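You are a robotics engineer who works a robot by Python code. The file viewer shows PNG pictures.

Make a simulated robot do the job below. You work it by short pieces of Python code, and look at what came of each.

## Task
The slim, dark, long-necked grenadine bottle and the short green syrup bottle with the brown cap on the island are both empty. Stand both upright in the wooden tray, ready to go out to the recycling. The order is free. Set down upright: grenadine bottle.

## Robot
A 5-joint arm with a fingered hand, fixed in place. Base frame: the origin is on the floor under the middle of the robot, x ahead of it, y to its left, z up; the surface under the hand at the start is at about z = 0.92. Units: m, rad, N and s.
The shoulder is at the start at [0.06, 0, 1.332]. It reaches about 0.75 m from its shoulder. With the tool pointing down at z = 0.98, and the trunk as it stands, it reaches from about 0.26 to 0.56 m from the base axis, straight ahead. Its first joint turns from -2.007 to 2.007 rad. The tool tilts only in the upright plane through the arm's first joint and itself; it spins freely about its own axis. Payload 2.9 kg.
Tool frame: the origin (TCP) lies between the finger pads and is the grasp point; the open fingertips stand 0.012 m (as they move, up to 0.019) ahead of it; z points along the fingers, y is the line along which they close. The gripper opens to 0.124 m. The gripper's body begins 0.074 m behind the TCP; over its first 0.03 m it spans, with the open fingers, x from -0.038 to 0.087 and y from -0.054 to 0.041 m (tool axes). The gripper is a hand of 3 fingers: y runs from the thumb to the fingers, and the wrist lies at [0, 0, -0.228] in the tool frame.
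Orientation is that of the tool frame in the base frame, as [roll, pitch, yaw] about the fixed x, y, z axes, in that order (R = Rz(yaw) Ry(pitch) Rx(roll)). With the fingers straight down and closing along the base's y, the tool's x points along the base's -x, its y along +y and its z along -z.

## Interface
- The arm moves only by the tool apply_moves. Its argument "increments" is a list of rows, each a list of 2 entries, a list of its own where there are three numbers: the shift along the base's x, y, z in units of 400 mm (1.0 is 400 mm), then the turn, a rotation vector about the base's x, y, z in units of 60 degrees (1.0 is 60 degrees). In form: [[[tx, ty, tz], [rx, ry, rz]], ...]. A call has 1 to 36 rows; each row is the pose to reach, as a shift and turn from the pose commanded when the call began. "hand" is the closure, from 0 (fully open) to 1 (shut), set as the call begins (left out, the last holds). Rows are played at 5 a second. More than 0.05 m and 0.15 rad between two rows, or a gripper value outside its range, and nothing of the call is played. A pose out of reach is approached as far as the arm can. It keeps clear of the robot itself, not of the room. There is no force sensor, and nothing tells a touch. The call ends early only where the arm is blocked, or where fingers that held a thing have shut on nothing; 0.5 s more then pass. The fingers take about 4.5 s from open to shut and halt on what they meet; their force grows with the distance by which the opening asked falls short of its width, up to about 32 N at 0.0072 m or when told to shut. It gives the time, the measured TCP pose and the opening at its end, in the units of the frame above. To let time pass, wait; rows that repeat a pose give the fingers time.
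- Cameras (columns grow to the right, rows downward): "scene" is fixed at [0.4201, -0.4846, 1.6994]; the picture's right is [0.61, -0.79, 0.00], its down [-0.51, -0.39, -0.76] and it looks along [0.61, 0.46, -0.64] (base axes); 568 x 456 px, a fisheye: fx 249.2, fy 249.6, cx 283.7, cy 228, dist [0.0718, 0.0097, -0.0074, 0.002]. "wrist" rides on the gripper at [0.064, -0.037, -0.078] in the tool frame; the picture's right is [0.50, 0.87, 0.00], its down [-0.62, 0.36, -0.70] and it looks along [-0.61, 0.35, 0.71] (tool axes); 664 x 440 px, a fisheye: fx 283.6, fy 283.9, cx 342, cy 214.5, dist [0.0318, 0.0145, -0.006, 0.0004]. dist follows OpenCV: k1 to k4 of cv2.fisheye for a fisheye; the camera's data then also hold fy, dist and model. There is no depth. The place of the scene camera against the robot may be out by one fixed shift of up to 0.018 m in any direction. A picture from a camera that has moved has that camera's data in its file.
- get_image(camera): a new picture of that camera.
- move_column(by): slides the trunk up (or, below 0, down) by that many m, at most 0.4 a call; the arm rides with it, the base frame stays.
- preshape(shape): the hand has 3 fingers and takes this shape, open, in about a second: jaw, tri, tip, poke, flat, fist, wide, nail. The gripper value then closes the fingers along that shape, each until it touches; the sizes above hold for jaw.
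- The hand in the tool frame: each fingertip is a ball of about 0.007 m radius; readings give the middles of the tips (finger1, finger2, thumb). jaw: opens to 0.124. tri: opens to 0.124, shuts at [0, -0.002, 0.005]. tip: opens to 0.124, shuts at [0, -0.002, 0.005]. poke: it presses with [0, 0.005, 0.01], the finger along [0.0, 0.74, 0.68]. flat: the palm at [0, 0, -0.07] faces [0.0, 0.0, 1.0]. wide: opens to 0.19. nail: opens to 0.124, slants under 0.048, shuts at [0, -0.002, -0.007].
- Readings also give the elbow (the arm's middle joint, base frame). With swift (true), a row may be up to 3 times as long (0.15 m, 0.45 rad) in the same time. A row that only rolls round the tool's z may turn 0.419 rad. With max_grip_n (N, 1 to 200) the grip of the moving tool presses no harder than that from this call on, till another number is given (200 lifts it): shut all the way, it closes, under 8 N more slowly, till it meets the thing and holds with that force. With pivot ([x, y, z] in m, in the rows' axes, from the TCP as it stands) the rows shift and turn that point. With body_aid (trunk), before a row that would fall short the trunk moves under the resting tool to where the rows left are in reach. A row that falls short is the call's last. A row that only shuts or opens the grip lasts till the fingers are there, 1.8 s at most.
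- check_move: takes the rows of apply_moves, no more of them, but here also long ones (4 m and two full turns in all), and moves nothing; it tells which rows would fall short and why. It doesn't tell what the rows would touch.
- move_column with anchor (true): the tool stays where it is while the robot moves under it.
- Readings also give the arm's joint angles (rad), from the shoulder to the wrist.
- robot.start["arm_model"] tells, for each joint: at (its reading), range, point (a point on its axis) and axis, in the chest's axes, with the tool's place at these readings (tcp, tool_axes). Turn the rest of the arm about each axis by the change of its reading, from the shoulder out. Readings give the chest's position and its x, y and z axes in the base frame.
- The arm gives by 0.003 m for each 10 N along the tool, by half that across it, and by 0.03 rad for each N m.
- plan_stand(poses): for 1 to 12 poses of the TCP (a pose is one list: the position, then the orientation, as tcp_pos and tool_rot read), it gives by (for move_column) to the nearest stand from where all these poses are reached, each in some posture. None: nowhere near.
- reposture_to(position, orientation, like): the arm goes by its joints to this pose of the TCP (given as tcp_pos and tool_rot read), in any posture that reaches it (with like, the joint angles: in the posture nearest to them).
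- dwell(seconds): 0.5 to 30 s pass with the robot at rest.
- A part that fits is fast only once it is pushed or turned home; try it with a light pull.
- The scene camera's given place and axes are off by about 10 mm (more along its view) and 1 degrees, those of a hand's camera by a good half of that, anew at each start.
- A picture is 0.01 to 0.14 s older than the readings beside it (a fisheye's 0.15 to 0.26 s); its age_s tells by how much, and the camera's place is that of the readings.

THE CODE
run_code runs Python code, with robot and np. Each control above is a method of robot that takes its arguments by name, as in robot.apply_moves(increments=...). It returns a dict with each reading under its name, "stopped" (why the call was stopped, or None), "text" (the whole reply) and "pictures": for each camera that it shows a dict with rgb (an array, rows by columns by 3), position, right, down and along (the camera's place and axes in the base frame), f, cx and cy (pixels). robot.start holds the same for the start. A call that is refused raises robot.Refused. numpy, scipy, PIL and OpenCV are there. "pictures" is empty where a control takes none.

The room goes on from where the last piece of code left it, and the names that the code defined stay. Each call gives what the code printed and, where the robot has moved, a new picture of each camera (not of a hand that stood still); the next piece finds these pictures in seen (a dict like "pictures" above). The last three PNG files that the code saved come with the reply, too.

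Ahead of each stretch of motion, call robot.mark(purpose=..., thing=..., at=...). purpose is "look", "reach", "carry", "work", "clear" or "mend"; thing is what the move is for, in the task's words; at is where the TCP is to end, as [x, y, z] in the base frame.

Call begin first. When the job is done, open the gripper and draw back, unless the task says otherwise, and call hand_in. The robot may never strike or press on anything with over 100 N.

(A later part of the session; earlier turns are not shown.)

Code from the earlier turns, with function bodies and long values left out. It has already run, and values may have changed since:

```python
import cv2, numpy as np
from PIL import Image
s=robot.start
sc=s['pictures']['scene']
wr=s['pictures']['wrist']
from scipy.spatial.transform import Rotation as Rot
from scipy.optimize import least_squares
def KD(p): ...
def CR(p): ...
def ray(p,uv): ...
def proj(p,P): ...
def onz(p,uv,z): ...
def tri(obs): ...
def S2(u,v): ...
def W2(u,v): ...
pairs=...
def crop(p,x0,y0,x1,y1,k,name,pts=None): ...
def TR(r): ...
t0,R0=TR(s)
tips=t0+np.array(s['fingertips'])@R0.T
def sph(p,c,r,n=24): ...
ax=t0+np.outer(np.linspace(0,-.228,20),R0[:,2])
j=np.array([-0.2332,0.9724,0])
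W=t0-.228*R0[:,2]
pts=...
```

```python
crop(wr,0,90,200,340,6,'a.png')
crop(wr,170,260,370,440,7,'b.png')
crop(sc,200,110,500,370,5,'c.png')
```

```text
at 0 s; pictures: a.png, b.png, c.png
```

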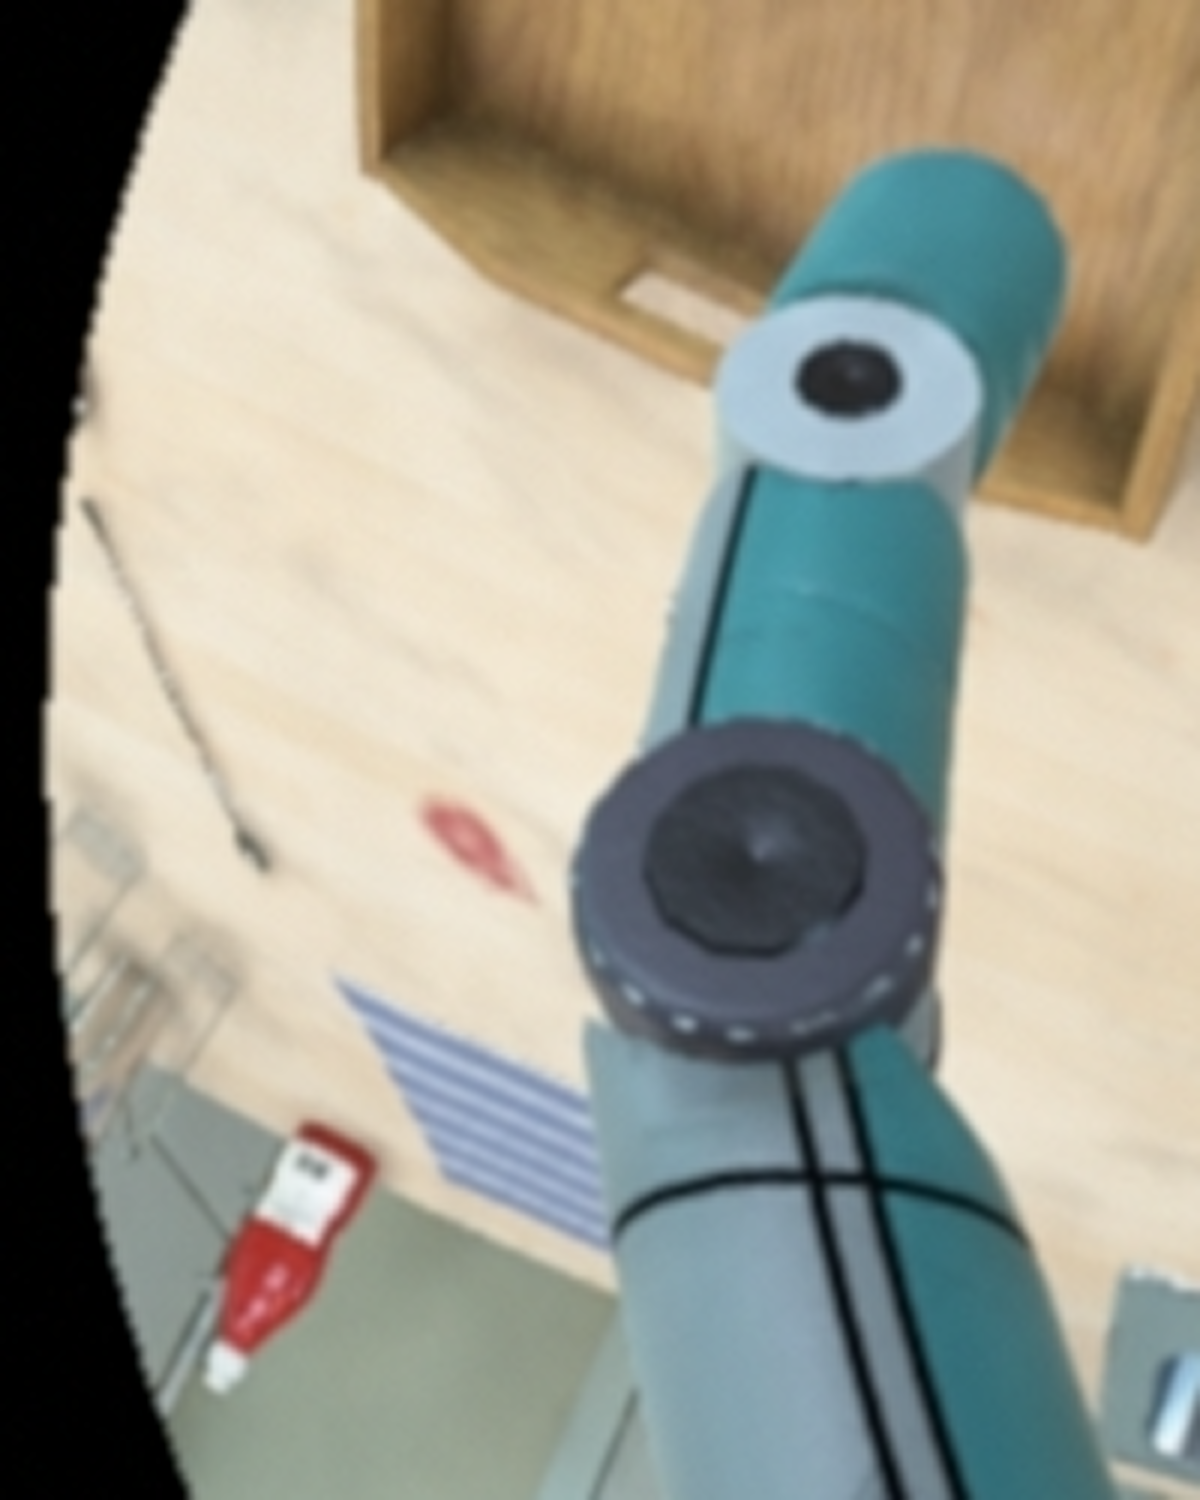

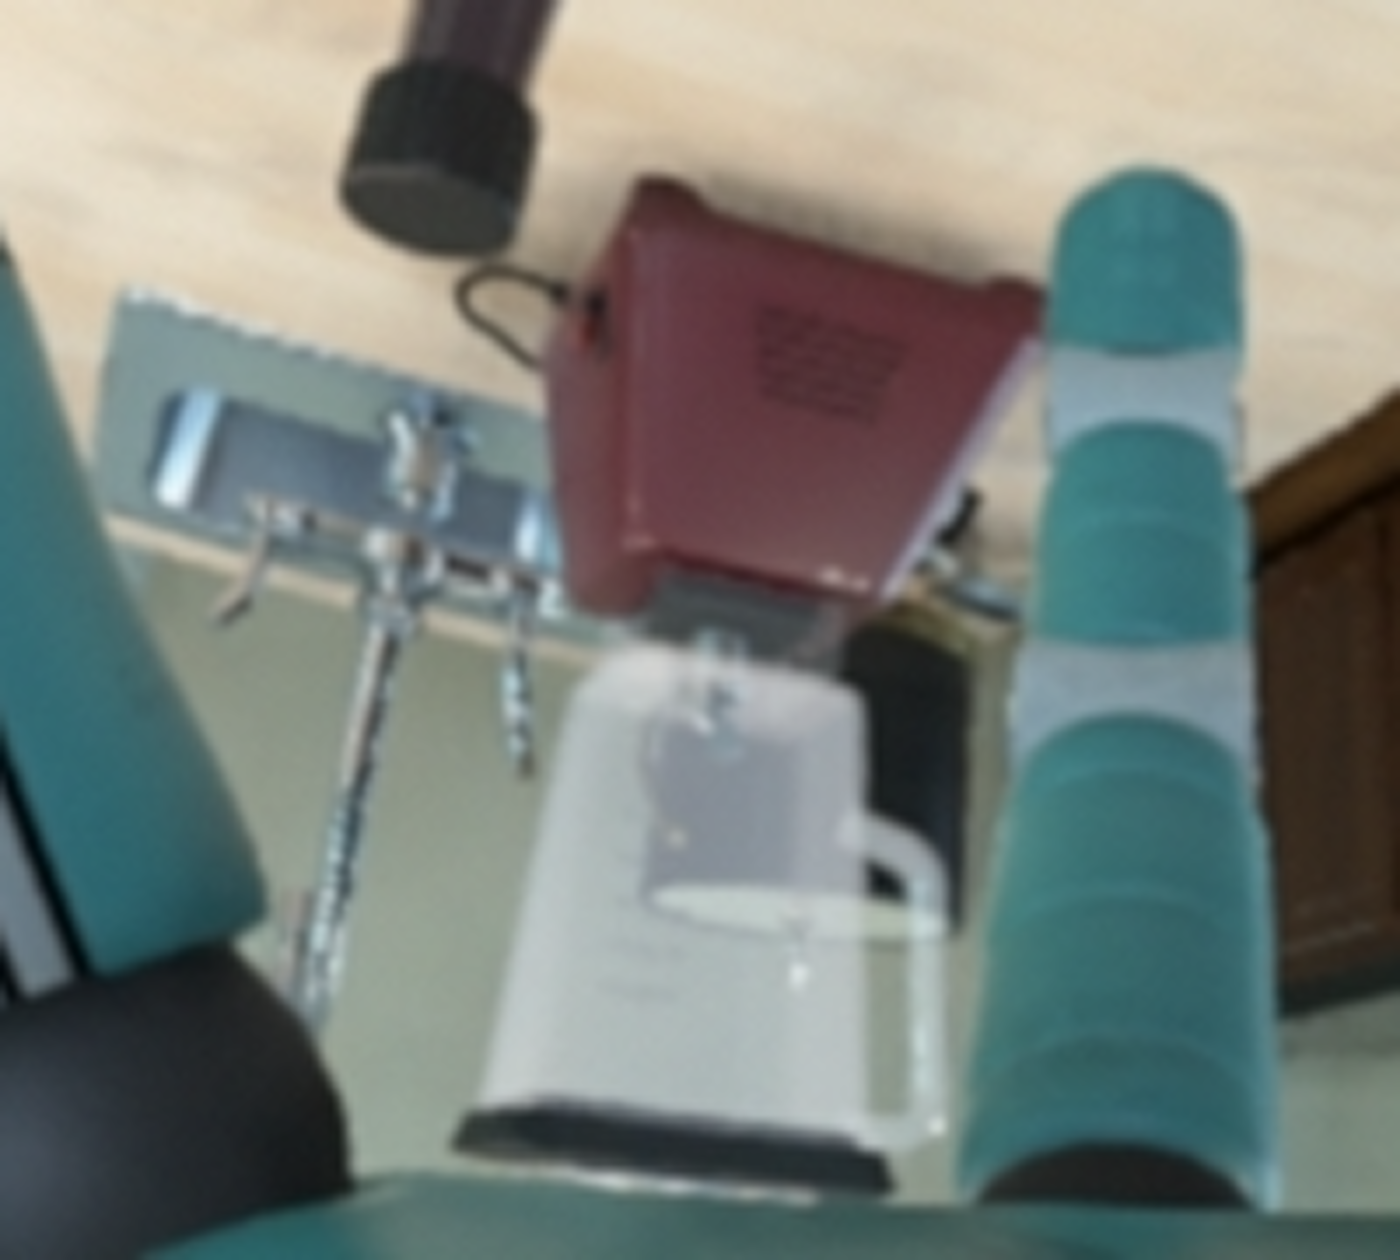

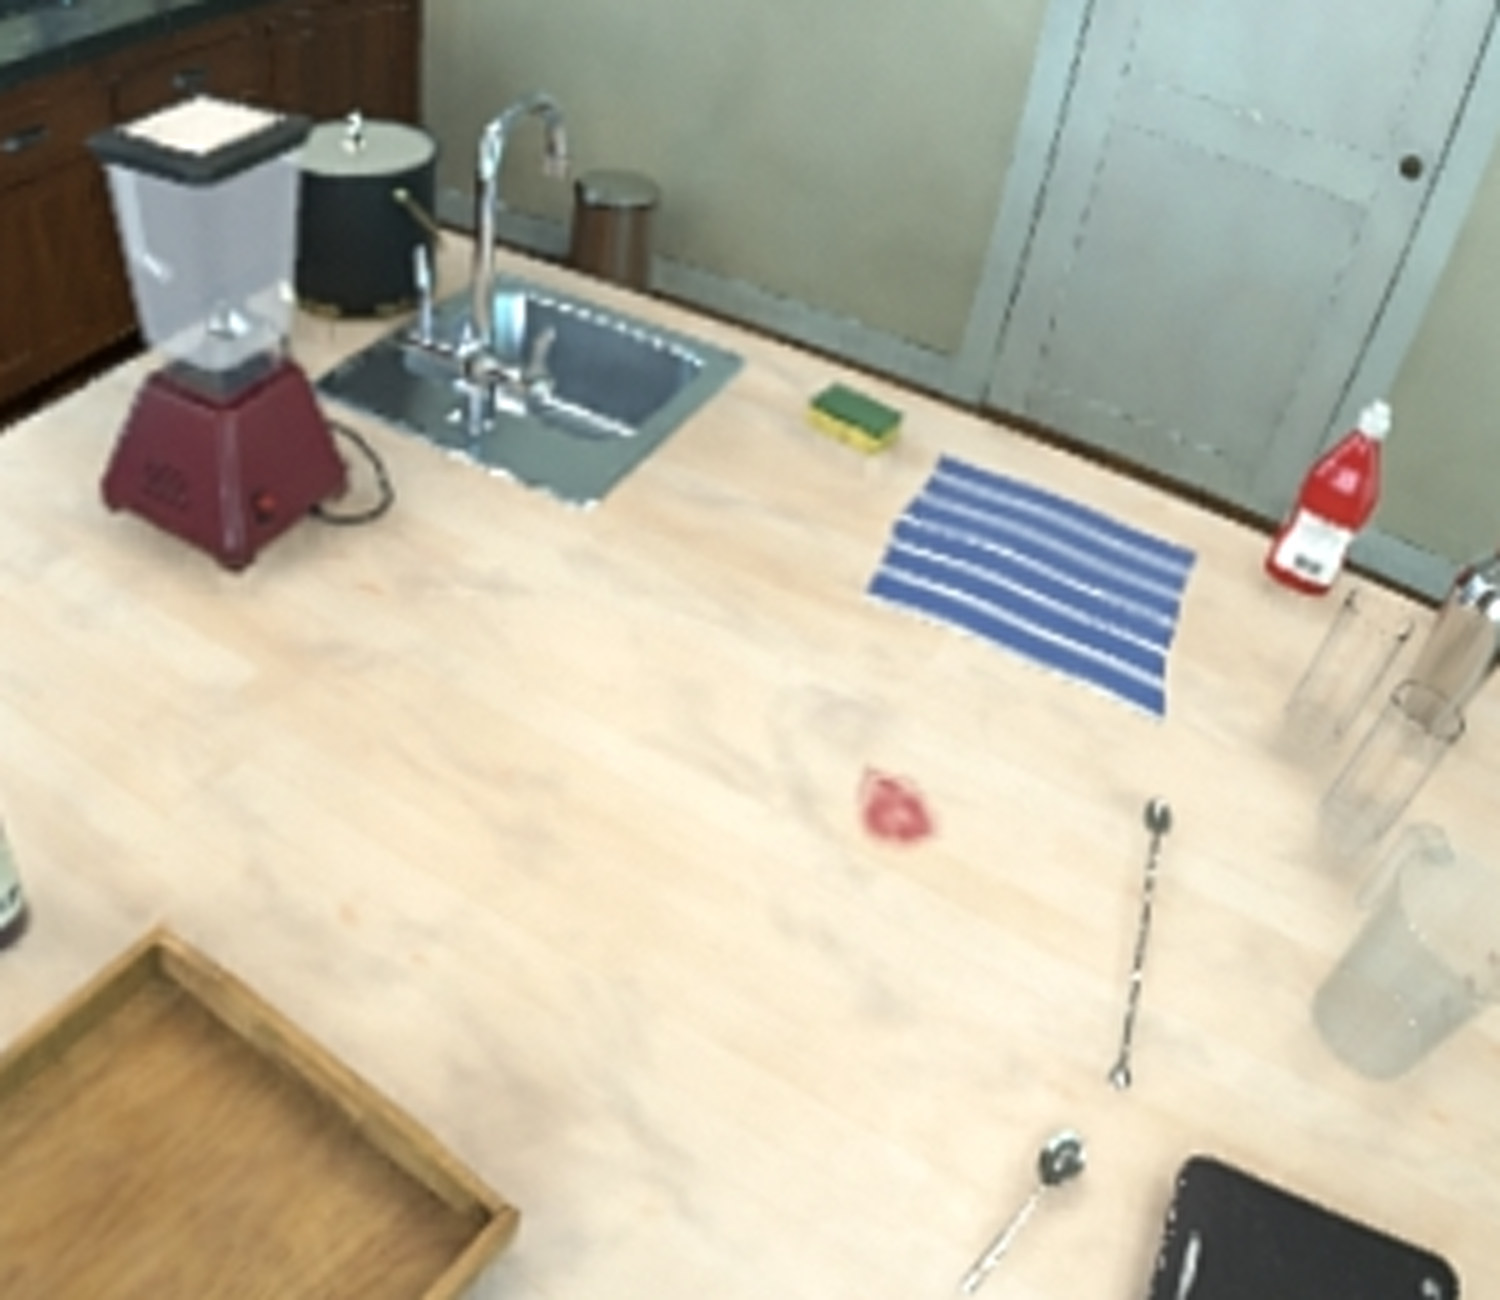

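```python
def C(x0,y0,k): return lambda u,v:(x0+(u+.5)/k-.5,y0+(v+.5)/k-.5)
Sa=C(60,230,9);Sh=C(0,160,9);Sc=C(200,110,5);S3=C(0,0,3)
Wa=C(0,90,6);Wb=C(170,260,7);Wg=C(200,140,7);Wc=C(380,0,8);Wf=C(90,90,3)
# features: name -> (list of (view, uv, sigma)), z-offset prior (val,sig) or None
views={'s':(sc,None),'w0':(wr,s)}
F={
'gren':([('s',Sa(1058,119),.7),('w0',Wg(216,1048),.7)],None),
'green':([('s',Sa(173,755),.5),('w0',Wc(708,338),.5)],None),
'lemontip':([('s',Sa(296,714),.7),('w0',Wc(894,722),.7)],(.027,.01)),
'lemon':([('s',Sa(367,639),1),('w0',W2(960,225),1.5)],(.027,.006)),
'dish':([('s',Sa(625,485),1),('w0',Wf(1018,213),1)],(.006,.004)),
'trayFL':([('s',Sc(162,927),.7),('w0',Wa(1146,542),.7)],None),
'trayFR':([('s',Sc(520,1212),.7),('w0',Wa(362,170),1)],None),
'stain':([('s',Sc(897,815),.7),('w0',Wa(465,838),.7)],(0,.0005)),
'barspoon':([('s',Sc(1157,817),.7),('w0',Wa(252,850),.7)],(.005,.003)),
'barend':([('s',Sc(1120,1078),1),('w0',Wa(90,508),1)],(.005,.003)),
'clothN':([('s',Sc(1164,718),.7),('w0',Wa(332,974),1)],(.002,.002)),
'clothF':([('s',Sc(1197,555),.7),('w0',Wa(443,1176),1)],(.002,.002)),
'redtop':([('s',Sc(1379,405),1),('w0',Wa(220,1384),1)],None),
'redlab':([('s',Sc(1307,567),.7),('w0',Wa(311,1165),.7)],None),
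'sinkN':([('s',Sc(588,510),1),('w0',Wb(125,287),1)],(.002,.002)),
'blfoot':([('s',Sc(236,570),1),('w0',Wb(657,180),1)],(.002,.003)),
'blvent':([('s',Sc(165,485),1),('w0',Wb(828,362),1)],None),
'icetop':([('s',Sc(354,120),1),('w0',Wb(797,972),1)],None),
'knob':([('s',Sc(1411,167),.7),('w0',W2(193,719),.7)],None),
'switch':([('s',S3(1548,404),.7),('w0',W2(125,736),.7)],None),
'corner':([('s',Sa(50,598),1.5),('w0',Wf(1453,72),1.5)],(0,.002)),
}
# known robot points: (view, P, uv, sigma)
KP=[('s',tips[0],Sh(535,1095),.8),('s',tips[1],Sh(903,852),.8),('s',tips[2],Sh(835,1198),.8),
    ('w0',tips[0],Wf(1247,127),3),('w0',tips[1],Wf(732,620),2),('w0',tips[2],Wf(203,135),3),
    ('s',W-.035*j,Sh(318,318),1.5)]
def corr(v,x):
    p,r=views[v];q=dict(p)
    if r is None:
        q['position']=p['position']+x[0:3];Rm=Rot.from_rotvec(x[3:6]).as_matrix()
    else:
        t,R=TR(r);q['position']=p['position']+R@x[6:9];Rm=Rot.from_rotvec(R@x[9:12]).as_matrix()
    for k in('right','down','along'): q[k]=Rm@p[k]
    return q
def BA(verbose=True):
    names=list(F)
    X0=[]
    for n in names:
        X0.append(tri([(views[v][0],uv) for v,uv,_ in F[n][0]])[0])
    x0=np.r_[np.zeros(12),.92,np.ravel(X0)]
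    def res(x,lab=None):
        cams={v:corr(v,x) for v in views}
        r=[x[0:3]/.014,x[3:6]/.015,x[6:9]/.005,x[9:12]/.008,[(x[12]-.92)/.005]]
        for i,n in enumerate(names):
            X=x[13+3*i:16+3*i];rr=[]
            for v,uv,sg in F[n][0]: rr.append((proj(cams[v],X)[0]-uv)/sg)
            if F[n][1]: rr.append([(X[2]-x[12]-F[n][1][0])/F[n][1][1]])
            r+=rr
            if lab: print(n,X,np.round(np.concatenate(rr),1))
        for v,P,uv,sg in KP:
            r.append((proj(cams[v],P)[0]-uv)/sg)
            if lab: print(v,np.round(r[-1],1),end=' ')
        return np.concatenate(r)
    o=least_squares(res,x0,loss='soft_l1',f_scale=1.5,x_scale=.01)
    cov=np.linalg.inv(o.jac.T@o.jac);sd=np.sqrt(np.diag(cov))
    if verbose: res(o.x,1);print('\n',o.x[:13],'\n',sd[:19])
    return o.x
xc=BA()
```

```text
gren [0.6429 0.0748 1.1768] [0.2 0.8 0.1 0.3]
green [0.2964 0.1507 1.1114] [ 0.1 -0.1  0.  -0. ]
lemontip [0.3124 0.302  0.9517] [ 0.4  0.   0.1 -0.   0.4]
lemon [0.3521 0.3162 0.9479] [-0.   0.3  0.   0.2  0. ]
dish [0.4789 0.3201 0.9262] [-0.3  0.7 -0.1  0.3 -0.1]
trayFL [ 0.7079 -0.0512  0.9612] [ 0.  -0.4 -0.  -0.2]
trayFR [ 0.6892 -0.3561  0.9644] [-0.   0.1  0.   0.1]
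stain [ 1.1454 -0.4176  0.9207] [ 0.3  0.3  0.5 -0.   0.1]
barspoon [ 1.2738 -0.6122  0.9257] [-0.  -0.1 -0.  -0.1  0. ]
barend [ 1.0124 -0.6484  0.9249] [-0.2 -0.1 -0.3  0.1 -0.2]
clothN [ 1.4037 -0.5921  0.9225] [-0.1 -0.  -0.2  0.1 -0.1]
clothF [ 1.6907 -0.5772  0.9226] [-0.   0.1 -0.   0.1 -0. ]
redtop [ 1.732  -0.6872  1.143 ] [0.1 0.4 0.1 0.3]
redlab [ 1.7003 -0.69    0.9592] [-0.  -0.2 -0.  -0.1]
sinkN [ 1.3325 -0.0084  0.9225] [-0.2 -0.4 -0.2 -0.1 -0.1]
blfoot [1.046  0.2012 0.9228] [ 0.1 -0.1  0.  -0.1  0. ]
blvent [1.0438 0.2856 0.9845] [0. 0. 0. 0.]
icetop [1.556  0.4752 1.1547] [-0.1 -0.2 -0.1 -0.1]
knob [ 3.4844 -0.832   0.9869] [0. 0. 0. 0.]
switch [ 3.5142 -1.142   1.2026] [0.  0.1 0.  0.1]
corner [0.2282 0.4999 0.9206] [-0.1  0.1 -0.1  0.1 -0. ]
s [0.8 0. ] s [-1.1  0.2] s [ 0.1 -1.6] w0 [-0.2  0.4] w0 [ 0.2 -0.7] w0 [-0.1 -0.5] s [-0.4  0.2] 
 [ 0.0108  0.0171 -0.0311 -0.018   0.0007 -0.0056  0.003   0.003   0.0064
  0.0005 -0.0029 -0.0007  0.9206] 
 [0.0044 0.0062 0.0047 0.0064 0.0053 0.0061 0.0009 0.001  0.0011 0.0047
 0.0045 0.0058 0.0043 0.0038 0.0019 0.0022 0.0013 0.0025 0.0045]
at 0 s; pictures: none, as the robot has not moved
```

```python
cs=corr('s',xc);cw=corr('w0',xc)
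def circ(c,r,z,n=48):
    t=np.linspace(0,2*np.pi,n,endpoint=False);return np.stack([c[0]+r*np.cos(t),c[1]+r*np.sin(t),np.full(n,z)],1)
def sideview(p,c,z0=.88,z1=1.22,hw=.07,res=.00033):
    d=np.array(c[:2])-p['position'][:2];d/=np.linalg.norm(d);a=np.array([d[1],-d[0],0])
    us=np.arange(-hw,hw,res);zs=np.arange(z1,z0,-res);U,Z=np.meshgrid(us,zs)
    P=np.array([c[0],c[1],0])+U.reshape(-1,1)*a+Z.reshape(-1,1)*np.array([0,0,1])
    uv=proj(p,P).reshape(*U.shape,2).astype(np.float32)
    im=cv2.remap(p['rgb'],uv[...,0],uv[...,1],cv2.INTER_CUBIC)
    for z in np.arange(np.ceil(z0*50)/50,z1,.02):
        y=int((z1-z)/res);cv2.putText(im,'%.2f'%z,(0,y),0,.45,(255,0,0),1)
        for u in np.arange(-.04,.041,.01): cv2.circle(im,(int((u+hw)/res),y),1 if abs(u)>1e-4 else 2,(255,0,0),-1)
    return im
def topview(p,z,x0,x1,y0,y1,res=.001):
    xs=np.arange(x1,x0,-res);ys=np.arange(y1,y0,-res);Y,X=np.meshgrid(ys,xs)
    uv=proj(p,np.stack([X.ravel(),Y.ravel(),np.full(X.size,z)],1)).reshape(*X.shape,2).astype(np.float32)
    im=cv2.remap(p['rgb'],uv[...,0],uv[...,1],cv2.INTER_CUBIC)
    for x in np.arange(np.ceil(x0*10)/10,x1,.1):
        for y in np.arange(np.ceil(y0*10)/10,y1,.1):
            q=(int((y1-y)/res),int((x1-x)/res));cv2.circle(im,q,2,(255,0,0),-1);cv2.putText(im,'%.1f,%.1f'%(x,y),q,0,.35,(255,0,0),1)
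    return im
G=np.array([.643,.075]);B=np.array([.2964,.1507])
Image.fromarray(np.hstack([sideview(cs,G),sideview(cw,G),sideview(cs,B)])).save('a.png')
Image.fromarray(topview(cs,.963,.15,.85,-.45,.55,.0008)).save('b.png')
crop(wr,380,0,520,100,8,'c.png',np.vstack([proj(cw,circ(B,r,z)) for r,z in[(.0245,1.111),(.0245,1.08),(.037,1.04),(.037,.92)]]))
```

```text
at 0 s; pictures: a.png, b.png, c.png
```

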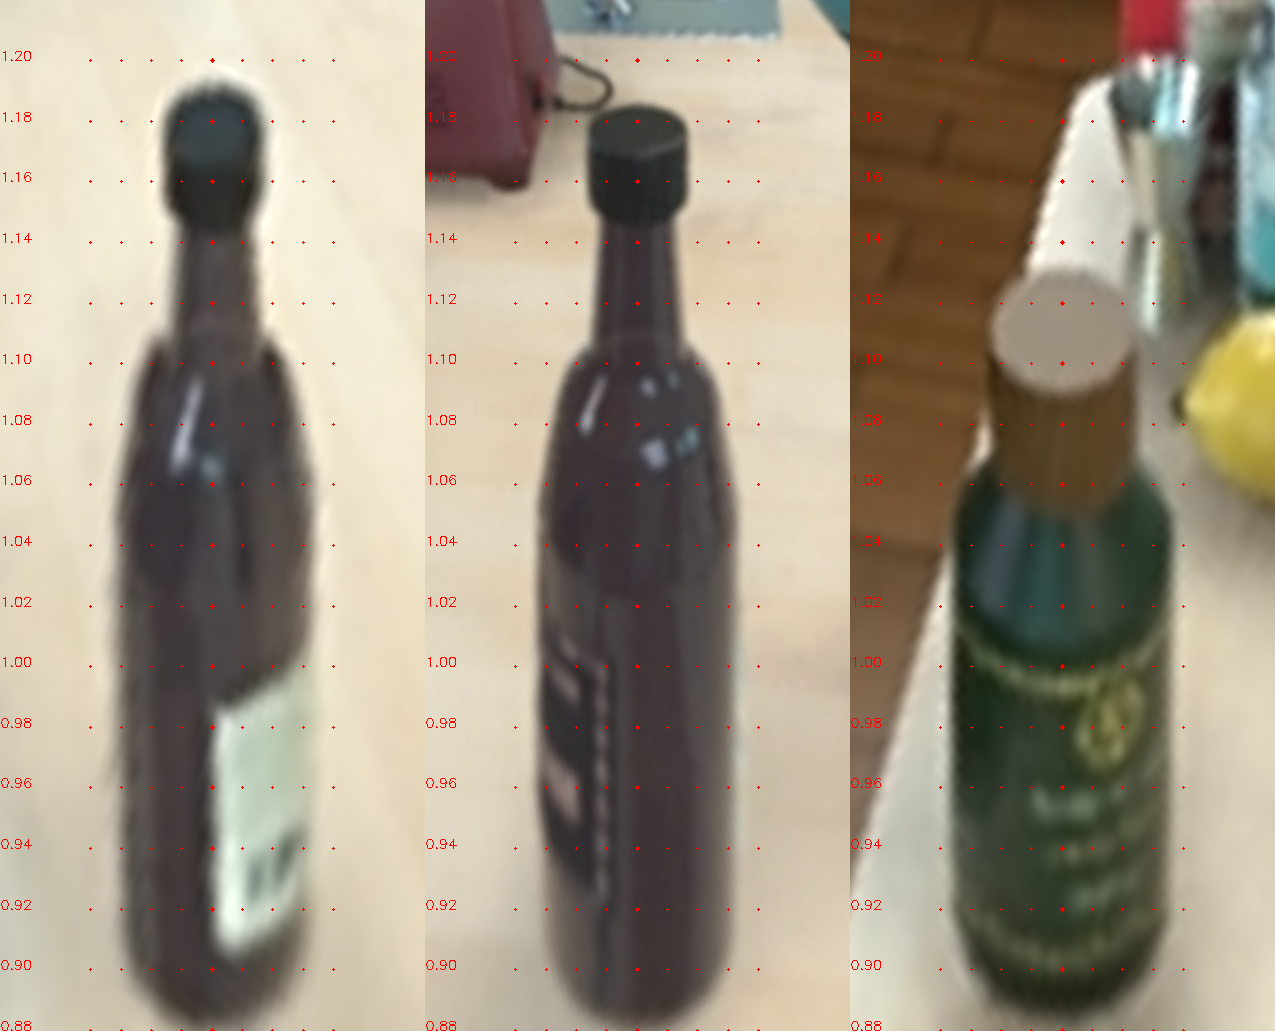

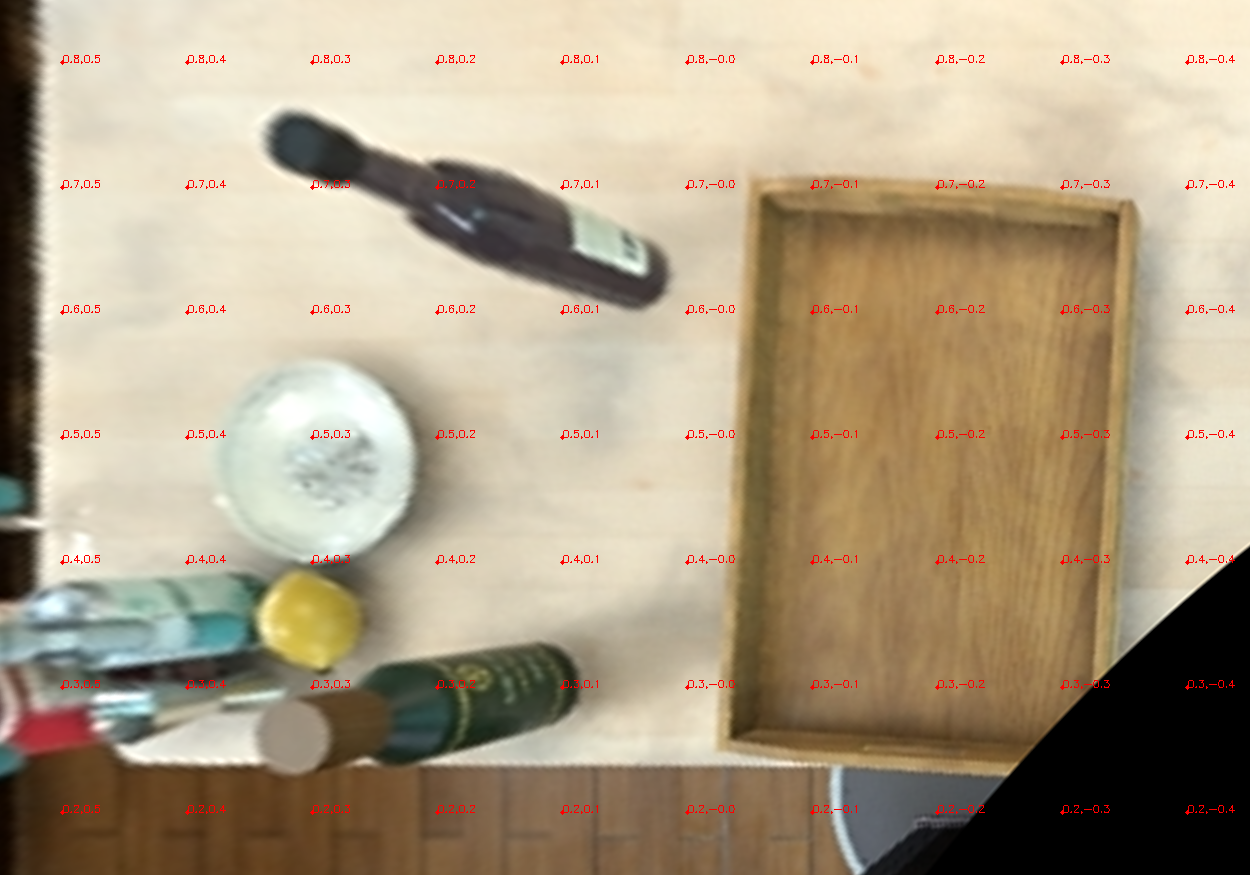

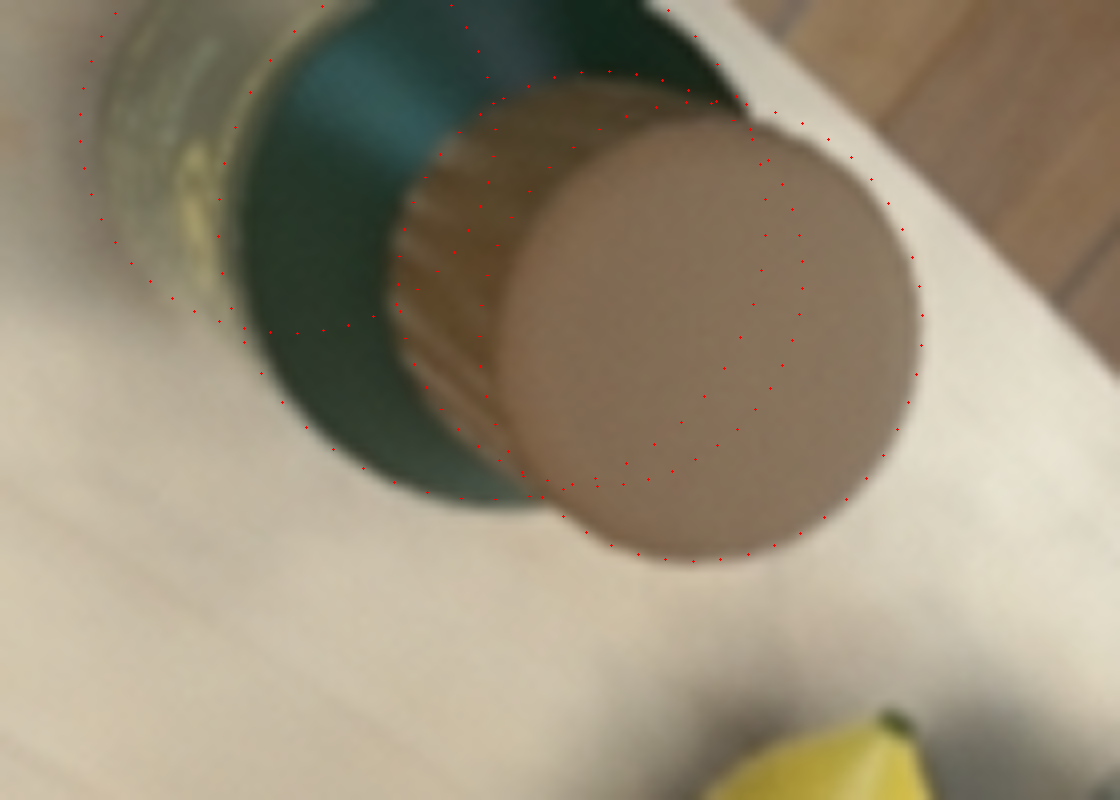

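```python
from scipy.interpolate import PchipInterpolator
AX=np.array([.06,0.])
def pose(c):
    # c: arm yaw, radius, z, pitch (0 down, pi/2 level), q7
    yaw,r,z,pit,q7=c
    R=Rot.from_euler('z',yaw)*Rot.from_euler('y',-pit)*Rot.from_matrix(np.diag([-1.,1,-1]))*Rot.from_euler('z',q7+np.pi/2)
    return np.array([AX[0]+r*np.cos(yaw),AX[1]+r*np.sin(yaw),z]),R
def cyl(x,y,z,pit,q7): return np.array([np.arctan2(y-AX[1],x-AX[0]),np.hypot(x-AX[0],y-AX[1]),z,pit,q7])
cur=cyl(*t0,0,0);cur[4]=-np.pi/2+cur[0]
print(pose(cur)[1].as_matrix())
def path(c0,wps,vt=.035,vr=.125,nmin=3,ease=.25):
    Wp=np.array([c0]+list(wps));P=[pose(c) for c in Wp]
    d=[max(np.linalg.norm(a[0]-b[0])/vt,(a[1]*b[1].inv()).magnitude()/vr,1e-3) for a,b in zip(P,P[1:])]
    u=np.r_[0,np.cumsum(d)];f=PchipInterpolator(u,Wp)
    uu=np.linspace(0,u[-1],300);P=[pose(c) for c in f(uu)]
    L=np.r_[0,np.cumsum([max(np.linalg.norm(a[0]-b[0])/vt,(a[1]*b[1].inv()).magnitude()/vr) for a,b in zip(P,P[1:])])]
    n=max(nmin,int(np.ceil(L[-1]/(1-ease))))
    tt=np.linspace(0,1,1001);v=np.minimum(1,np.minimum(tt,1-tt)/ease);S=np.cumsum(v);S/=S[-1]
    return f(np.interp(np.interp(np.arange(1,n+1)/n,tt,S)*L[-1],L,uu))
def rows(c0,cs_):
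    p0,R0_=pose(c0)
    return [[((pose(c)[0]-p0)/.4).tolist(),((pose(c)[1]*R0_.inv()).as_rotvec()/(np.pi/3)).tolist()] for c in cs_]
log=[]
def go(cs_,**kw):
    global cur
    r=robot.apply_moves(increments=rows(cur,cs_),**kw);cur=np.array(cs_[-1]);log.append((cur.copy(),r))
    print(r['text']);p,R=pose(cur);t,Rm=TR(r)
    print('stopped',r['stopped'],'rows',len(cs_),'cmd',p,'err',t-p,(Rot.from_matrix(Rm)*R.inv()).as_rotvec())
    return r
cB=cyl(*B,1.155,0,-.5)
pa=path(cur,[cyl(.315,.138,1.205,0,-.65),cB]);print(len(pa),robot.check_move(increments=rows(cur,pa))['text'])
def pl(c): p,R=pose(c);return list(map(float,np.r_[p,R.as_euler('xyz')]))
keys=[cyl(*B,1.09,0,-.5),cyl(*B,1.18,0,-.5),cyl(.34,-.255,1.18,0,-.5),cyl(.34,-.255,1.098,0,-.5),cyl(.56,.053,1.01,np.pi/2,np.pi/2),cyl(.645,.062,1.003,np.pi/2,np.pi/2),cyl(.645,.062,1.09,np.pi/2,np.pi/2),cyl(.59,-.2,1.01,np.pi/2,np.pi/2)]
print(robot.plan_stand(poses=[pl(c) for c in keys])['text'])
print(robot.check_move(increments=rows(cur,keys))['text'])
# finger shape in its own plane
e=R0@np.array([np.cos(np.pi/6),np.sin(np.pi/6),0]);nn=R0@np.array([.5,-.866,0])
for uv in[Wf(1283,183),Wf(1321,434),W2(930,865)]:
    d=ray(cw,uv);X=cw['position']+d*((t0+.009*nn-cw['position'])@nn)/(d@nn);print('r,z',(X-t0)@e,(X-t0)@R0[:,2])
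```

```text
[[-1.  0.  0.]
 [ 0.  1.  0.]
 [ 0.  0. -1.]]
7 every row is in reach
fingertips at the last pose, as now bent (base frame): [[0.261, 0.208, 1.151], [0.364, 0.151, 1.151], [0.263, 0.089, 1.151]]
solution.py:74: UserWarning: Gimbal lock detected. Setting third angle to zero since it is not possible to uniquely determine all angles.
by: -0.1
would fall short: row 5, 6, 7, 8 (row 5: the arm can't take that pose from this posture; short by 0.38 m and 2.182 rad; another posture of the arm reaches the last pose; with body_aid the robot looks for a place from which the rows are in reach)
fingertips at the last pose, as now bent (base frame): [[0.583, -0.235, 1.07], [0.583, -0.235, 0.952], [0.619, -0.138, 1.011]]
r,z 0.06322655540478304 -0.015668750831005662
r,z 0.0543012021680168 -0.04079343313855685
r,z 0.032583503887211554 -0.0734405017867358
at 0 s; pictures: scene, wrist
```

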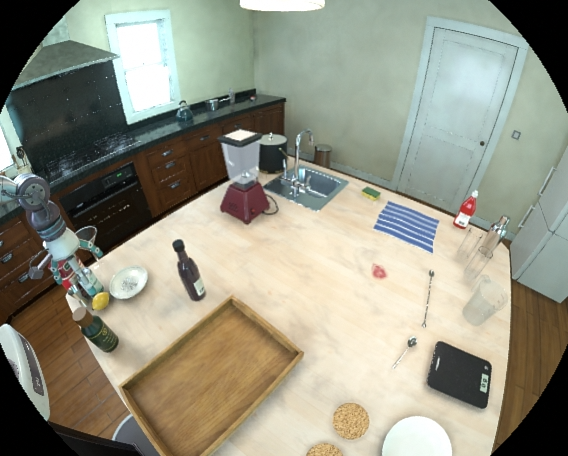

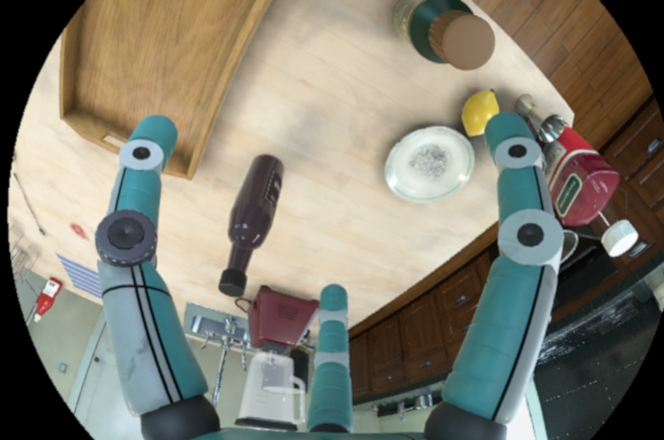

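```python
import warnings;warnings.filterwarnings('ignore')
def ik(c,sh=1.33):
    yaw,r,z,pit,q7=c;wr_=r-.228*np.sin(pit);wz=z+.228*np.cos(pit)-sh;a,b=.2957,.2285;d=np.hypot(wr_,wz)
    I=np.arccos((a*a+b*b-d*d)/(2*a*b));A=np.arccos((a*a+d*d-b*b)/(2*a*d));e=np.arctan2(wz,wr_)+A;f=e-(np.pi-I)
    return np.array([-yaw,.33+(np.radians(64.8)-e),(np.pi-I)+.257,(f+np.pi/2-pit)-.145,q7,d])
for c in keys: print(c,ik(c),robot.plan_stand(poses=[pl(c)])['text'])
H=np.pi/2
test=[keys[0],keys[1],cyl(.38,0,1.18,0,-.5),keys[2],keys[3],keys[2]]+list(np.linspace(keys[2],keys[4],10)[1:])+keys[5:]
print(robot.check_move(increments=rows(cur,test))['text'])
```

```text
[ 0.5675  0.2803  1.09    0.     -0.5   ] [-0.5675  0.69    2.2954  0.1584 -0.5     0.2806] by: 0.0
[ 0.5675  0.2803  1.18    0.     -0.5   ] [-0.5675  0.3897  2.2467  0.5074 -0.5     0.291 ] by: 0.0
[-0.7387  0.3787  1.18    0.     -0.5   ] [ 0.7387  0.6276  1.7548  0.7614 -0.5     0.3867] by: 0.0
[-0.7387  0.3787  1.098   0.     -0.5   ] [ 0.7387  0.8242  1.7997  0.5199 -0.5     0.3787] by: 0.0
[0.1056 0.5028 1.01   1.5708 1.5708] [-0.1056  1.7759  1.5407 -1.7436  1.5708  0.4218] by: 0.0
[0.1056 0.5883 1.003  1.5708 1.5708] [-0.1056  1.8652  1.0263 -1.3185  1.5708  0.4865] by: -0.2
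[0.1056 0.5883 1.09   1.5708 1.5708] [-0.1056  1.5322  1.4667 -1.4259  1.5708  0.4329] by: -0.1
[-0.3608  0.5665  1.01    1.5708  1.5708] [ 0.3608  1.8043  1.2187 -1.4499  1.5708  0.4658] by: -0.1
would fall short: row 18 (row 18: the arm can't take that pose from this posture; short by 0.28 m and 5.917 rad; another posture of the arm reaches the last pose; with body_aid the robot looks for a place from which the rows are in reach)
fingertips at the last pose, as now bent (base frame): [[0.583, -0.235, 1.07], [0.583, -0.235, 0.952], [0.619, -0.138, 1.011]]
at 0 s; pictures: scene, wrist
```

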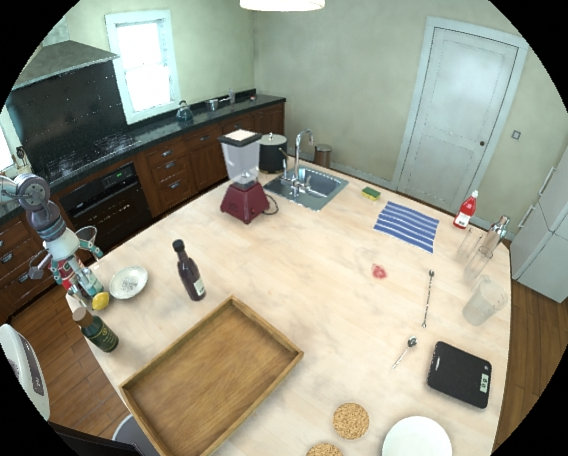

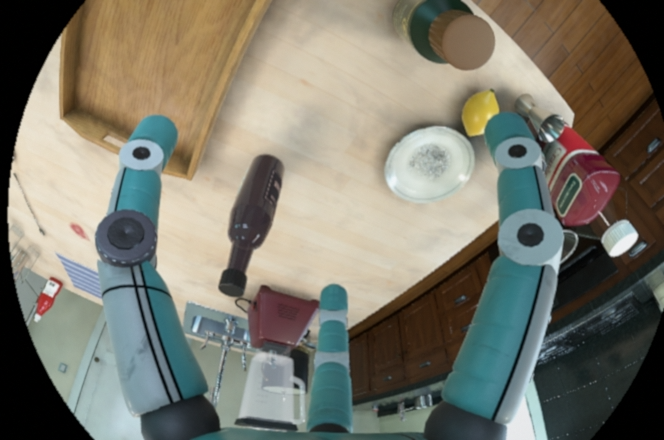

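```python
robot.mark(purpose='reach',thing='green syrup bottle',at=[float(B[0]),float(B[1]),1.093])
r1=go(pa,hand=.2)
```

```text
t: 2.4
tcp_pos: [0.2967, 0.1512, 1.1556]
tool_rot: [3.139, 0.002, 2.638]
finger_gap: 0.0979
shape: jaw
fingertips: [[0.0484, 0.0273, 0.0045], [-0.0493, 0.0271, 0.0046], [0.0, -0.0571, 0.0047]]
joint angles: [-0.564, 0.463, 0.0, 2.283, 0.0, 0.393, -0.504]
elbow: [0.1939, 0.0886, 1.5834]
joints allow a turn about the tool's z of: [3.491, -2.443]
trunk travel left (down, up): [-0.873, 0.117]
chest position: [0.001, 0.0031, 1.3298]
chest axes: [[1.0, 0.0, -0.0002], [0.0, 1.0, -0.0018], [0.0002, 0.0018, 1.0]]
stopped None rows 7 cmd [0.2964 0.1507 1.155 ] err [0.0003 0.0005 0.0006] [ 0.0013 -0.003  -0.0003]
at 2 s; pictures: scene, wrist
```

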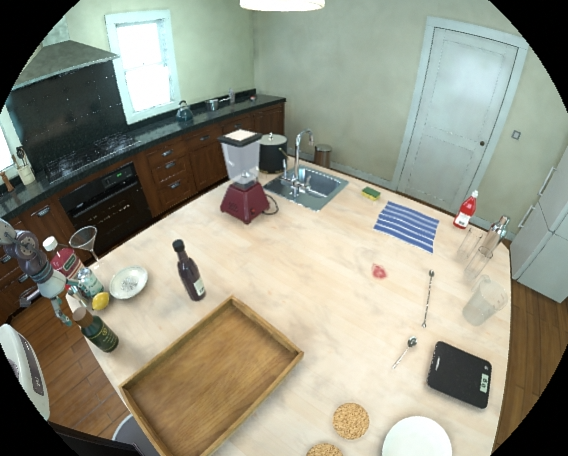

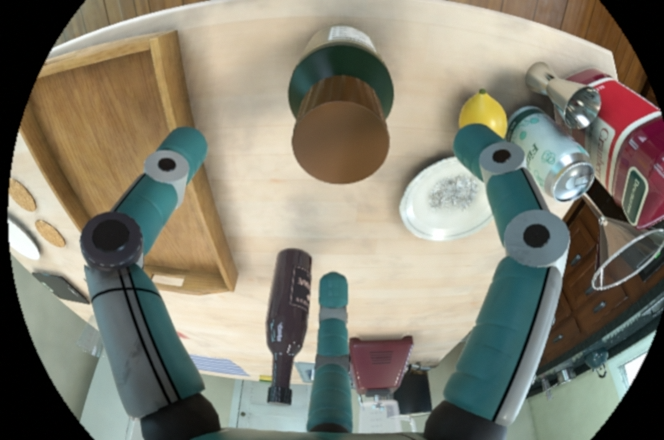

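```python
w1=seen['wrist'];s1=seen['scene'];views['w1']=(w1,r1);c1=corr('w1',xc)
pts=np.vstack([proj(c1,circ(B,r,z)) for r,z in[(.0237,1.111),(.0237,1.074),(.036,1.043),(.036,.92)]]+[proj(c1,circ(G,r,z,24)) for r,z in[(.0165,1.177),(.03,.92)]]+[proj(c1,xc[13:].reshape(-1,3))])
crop(w1,250,0,630,260,4,'a.png',pts)
crop(w1,0,10,330,420,4,'b.png',pts)
t1,R1=TR(r1);tips1=t1+np.array(r1['fingertips'])@R1.T
crop(s1,0,210,130,360,9,'c.png',np.vstack([sph(cs,c,.007) for c in tips1]))
```

```text
at 2 s; pictures: a.png, b.png, c.png
```

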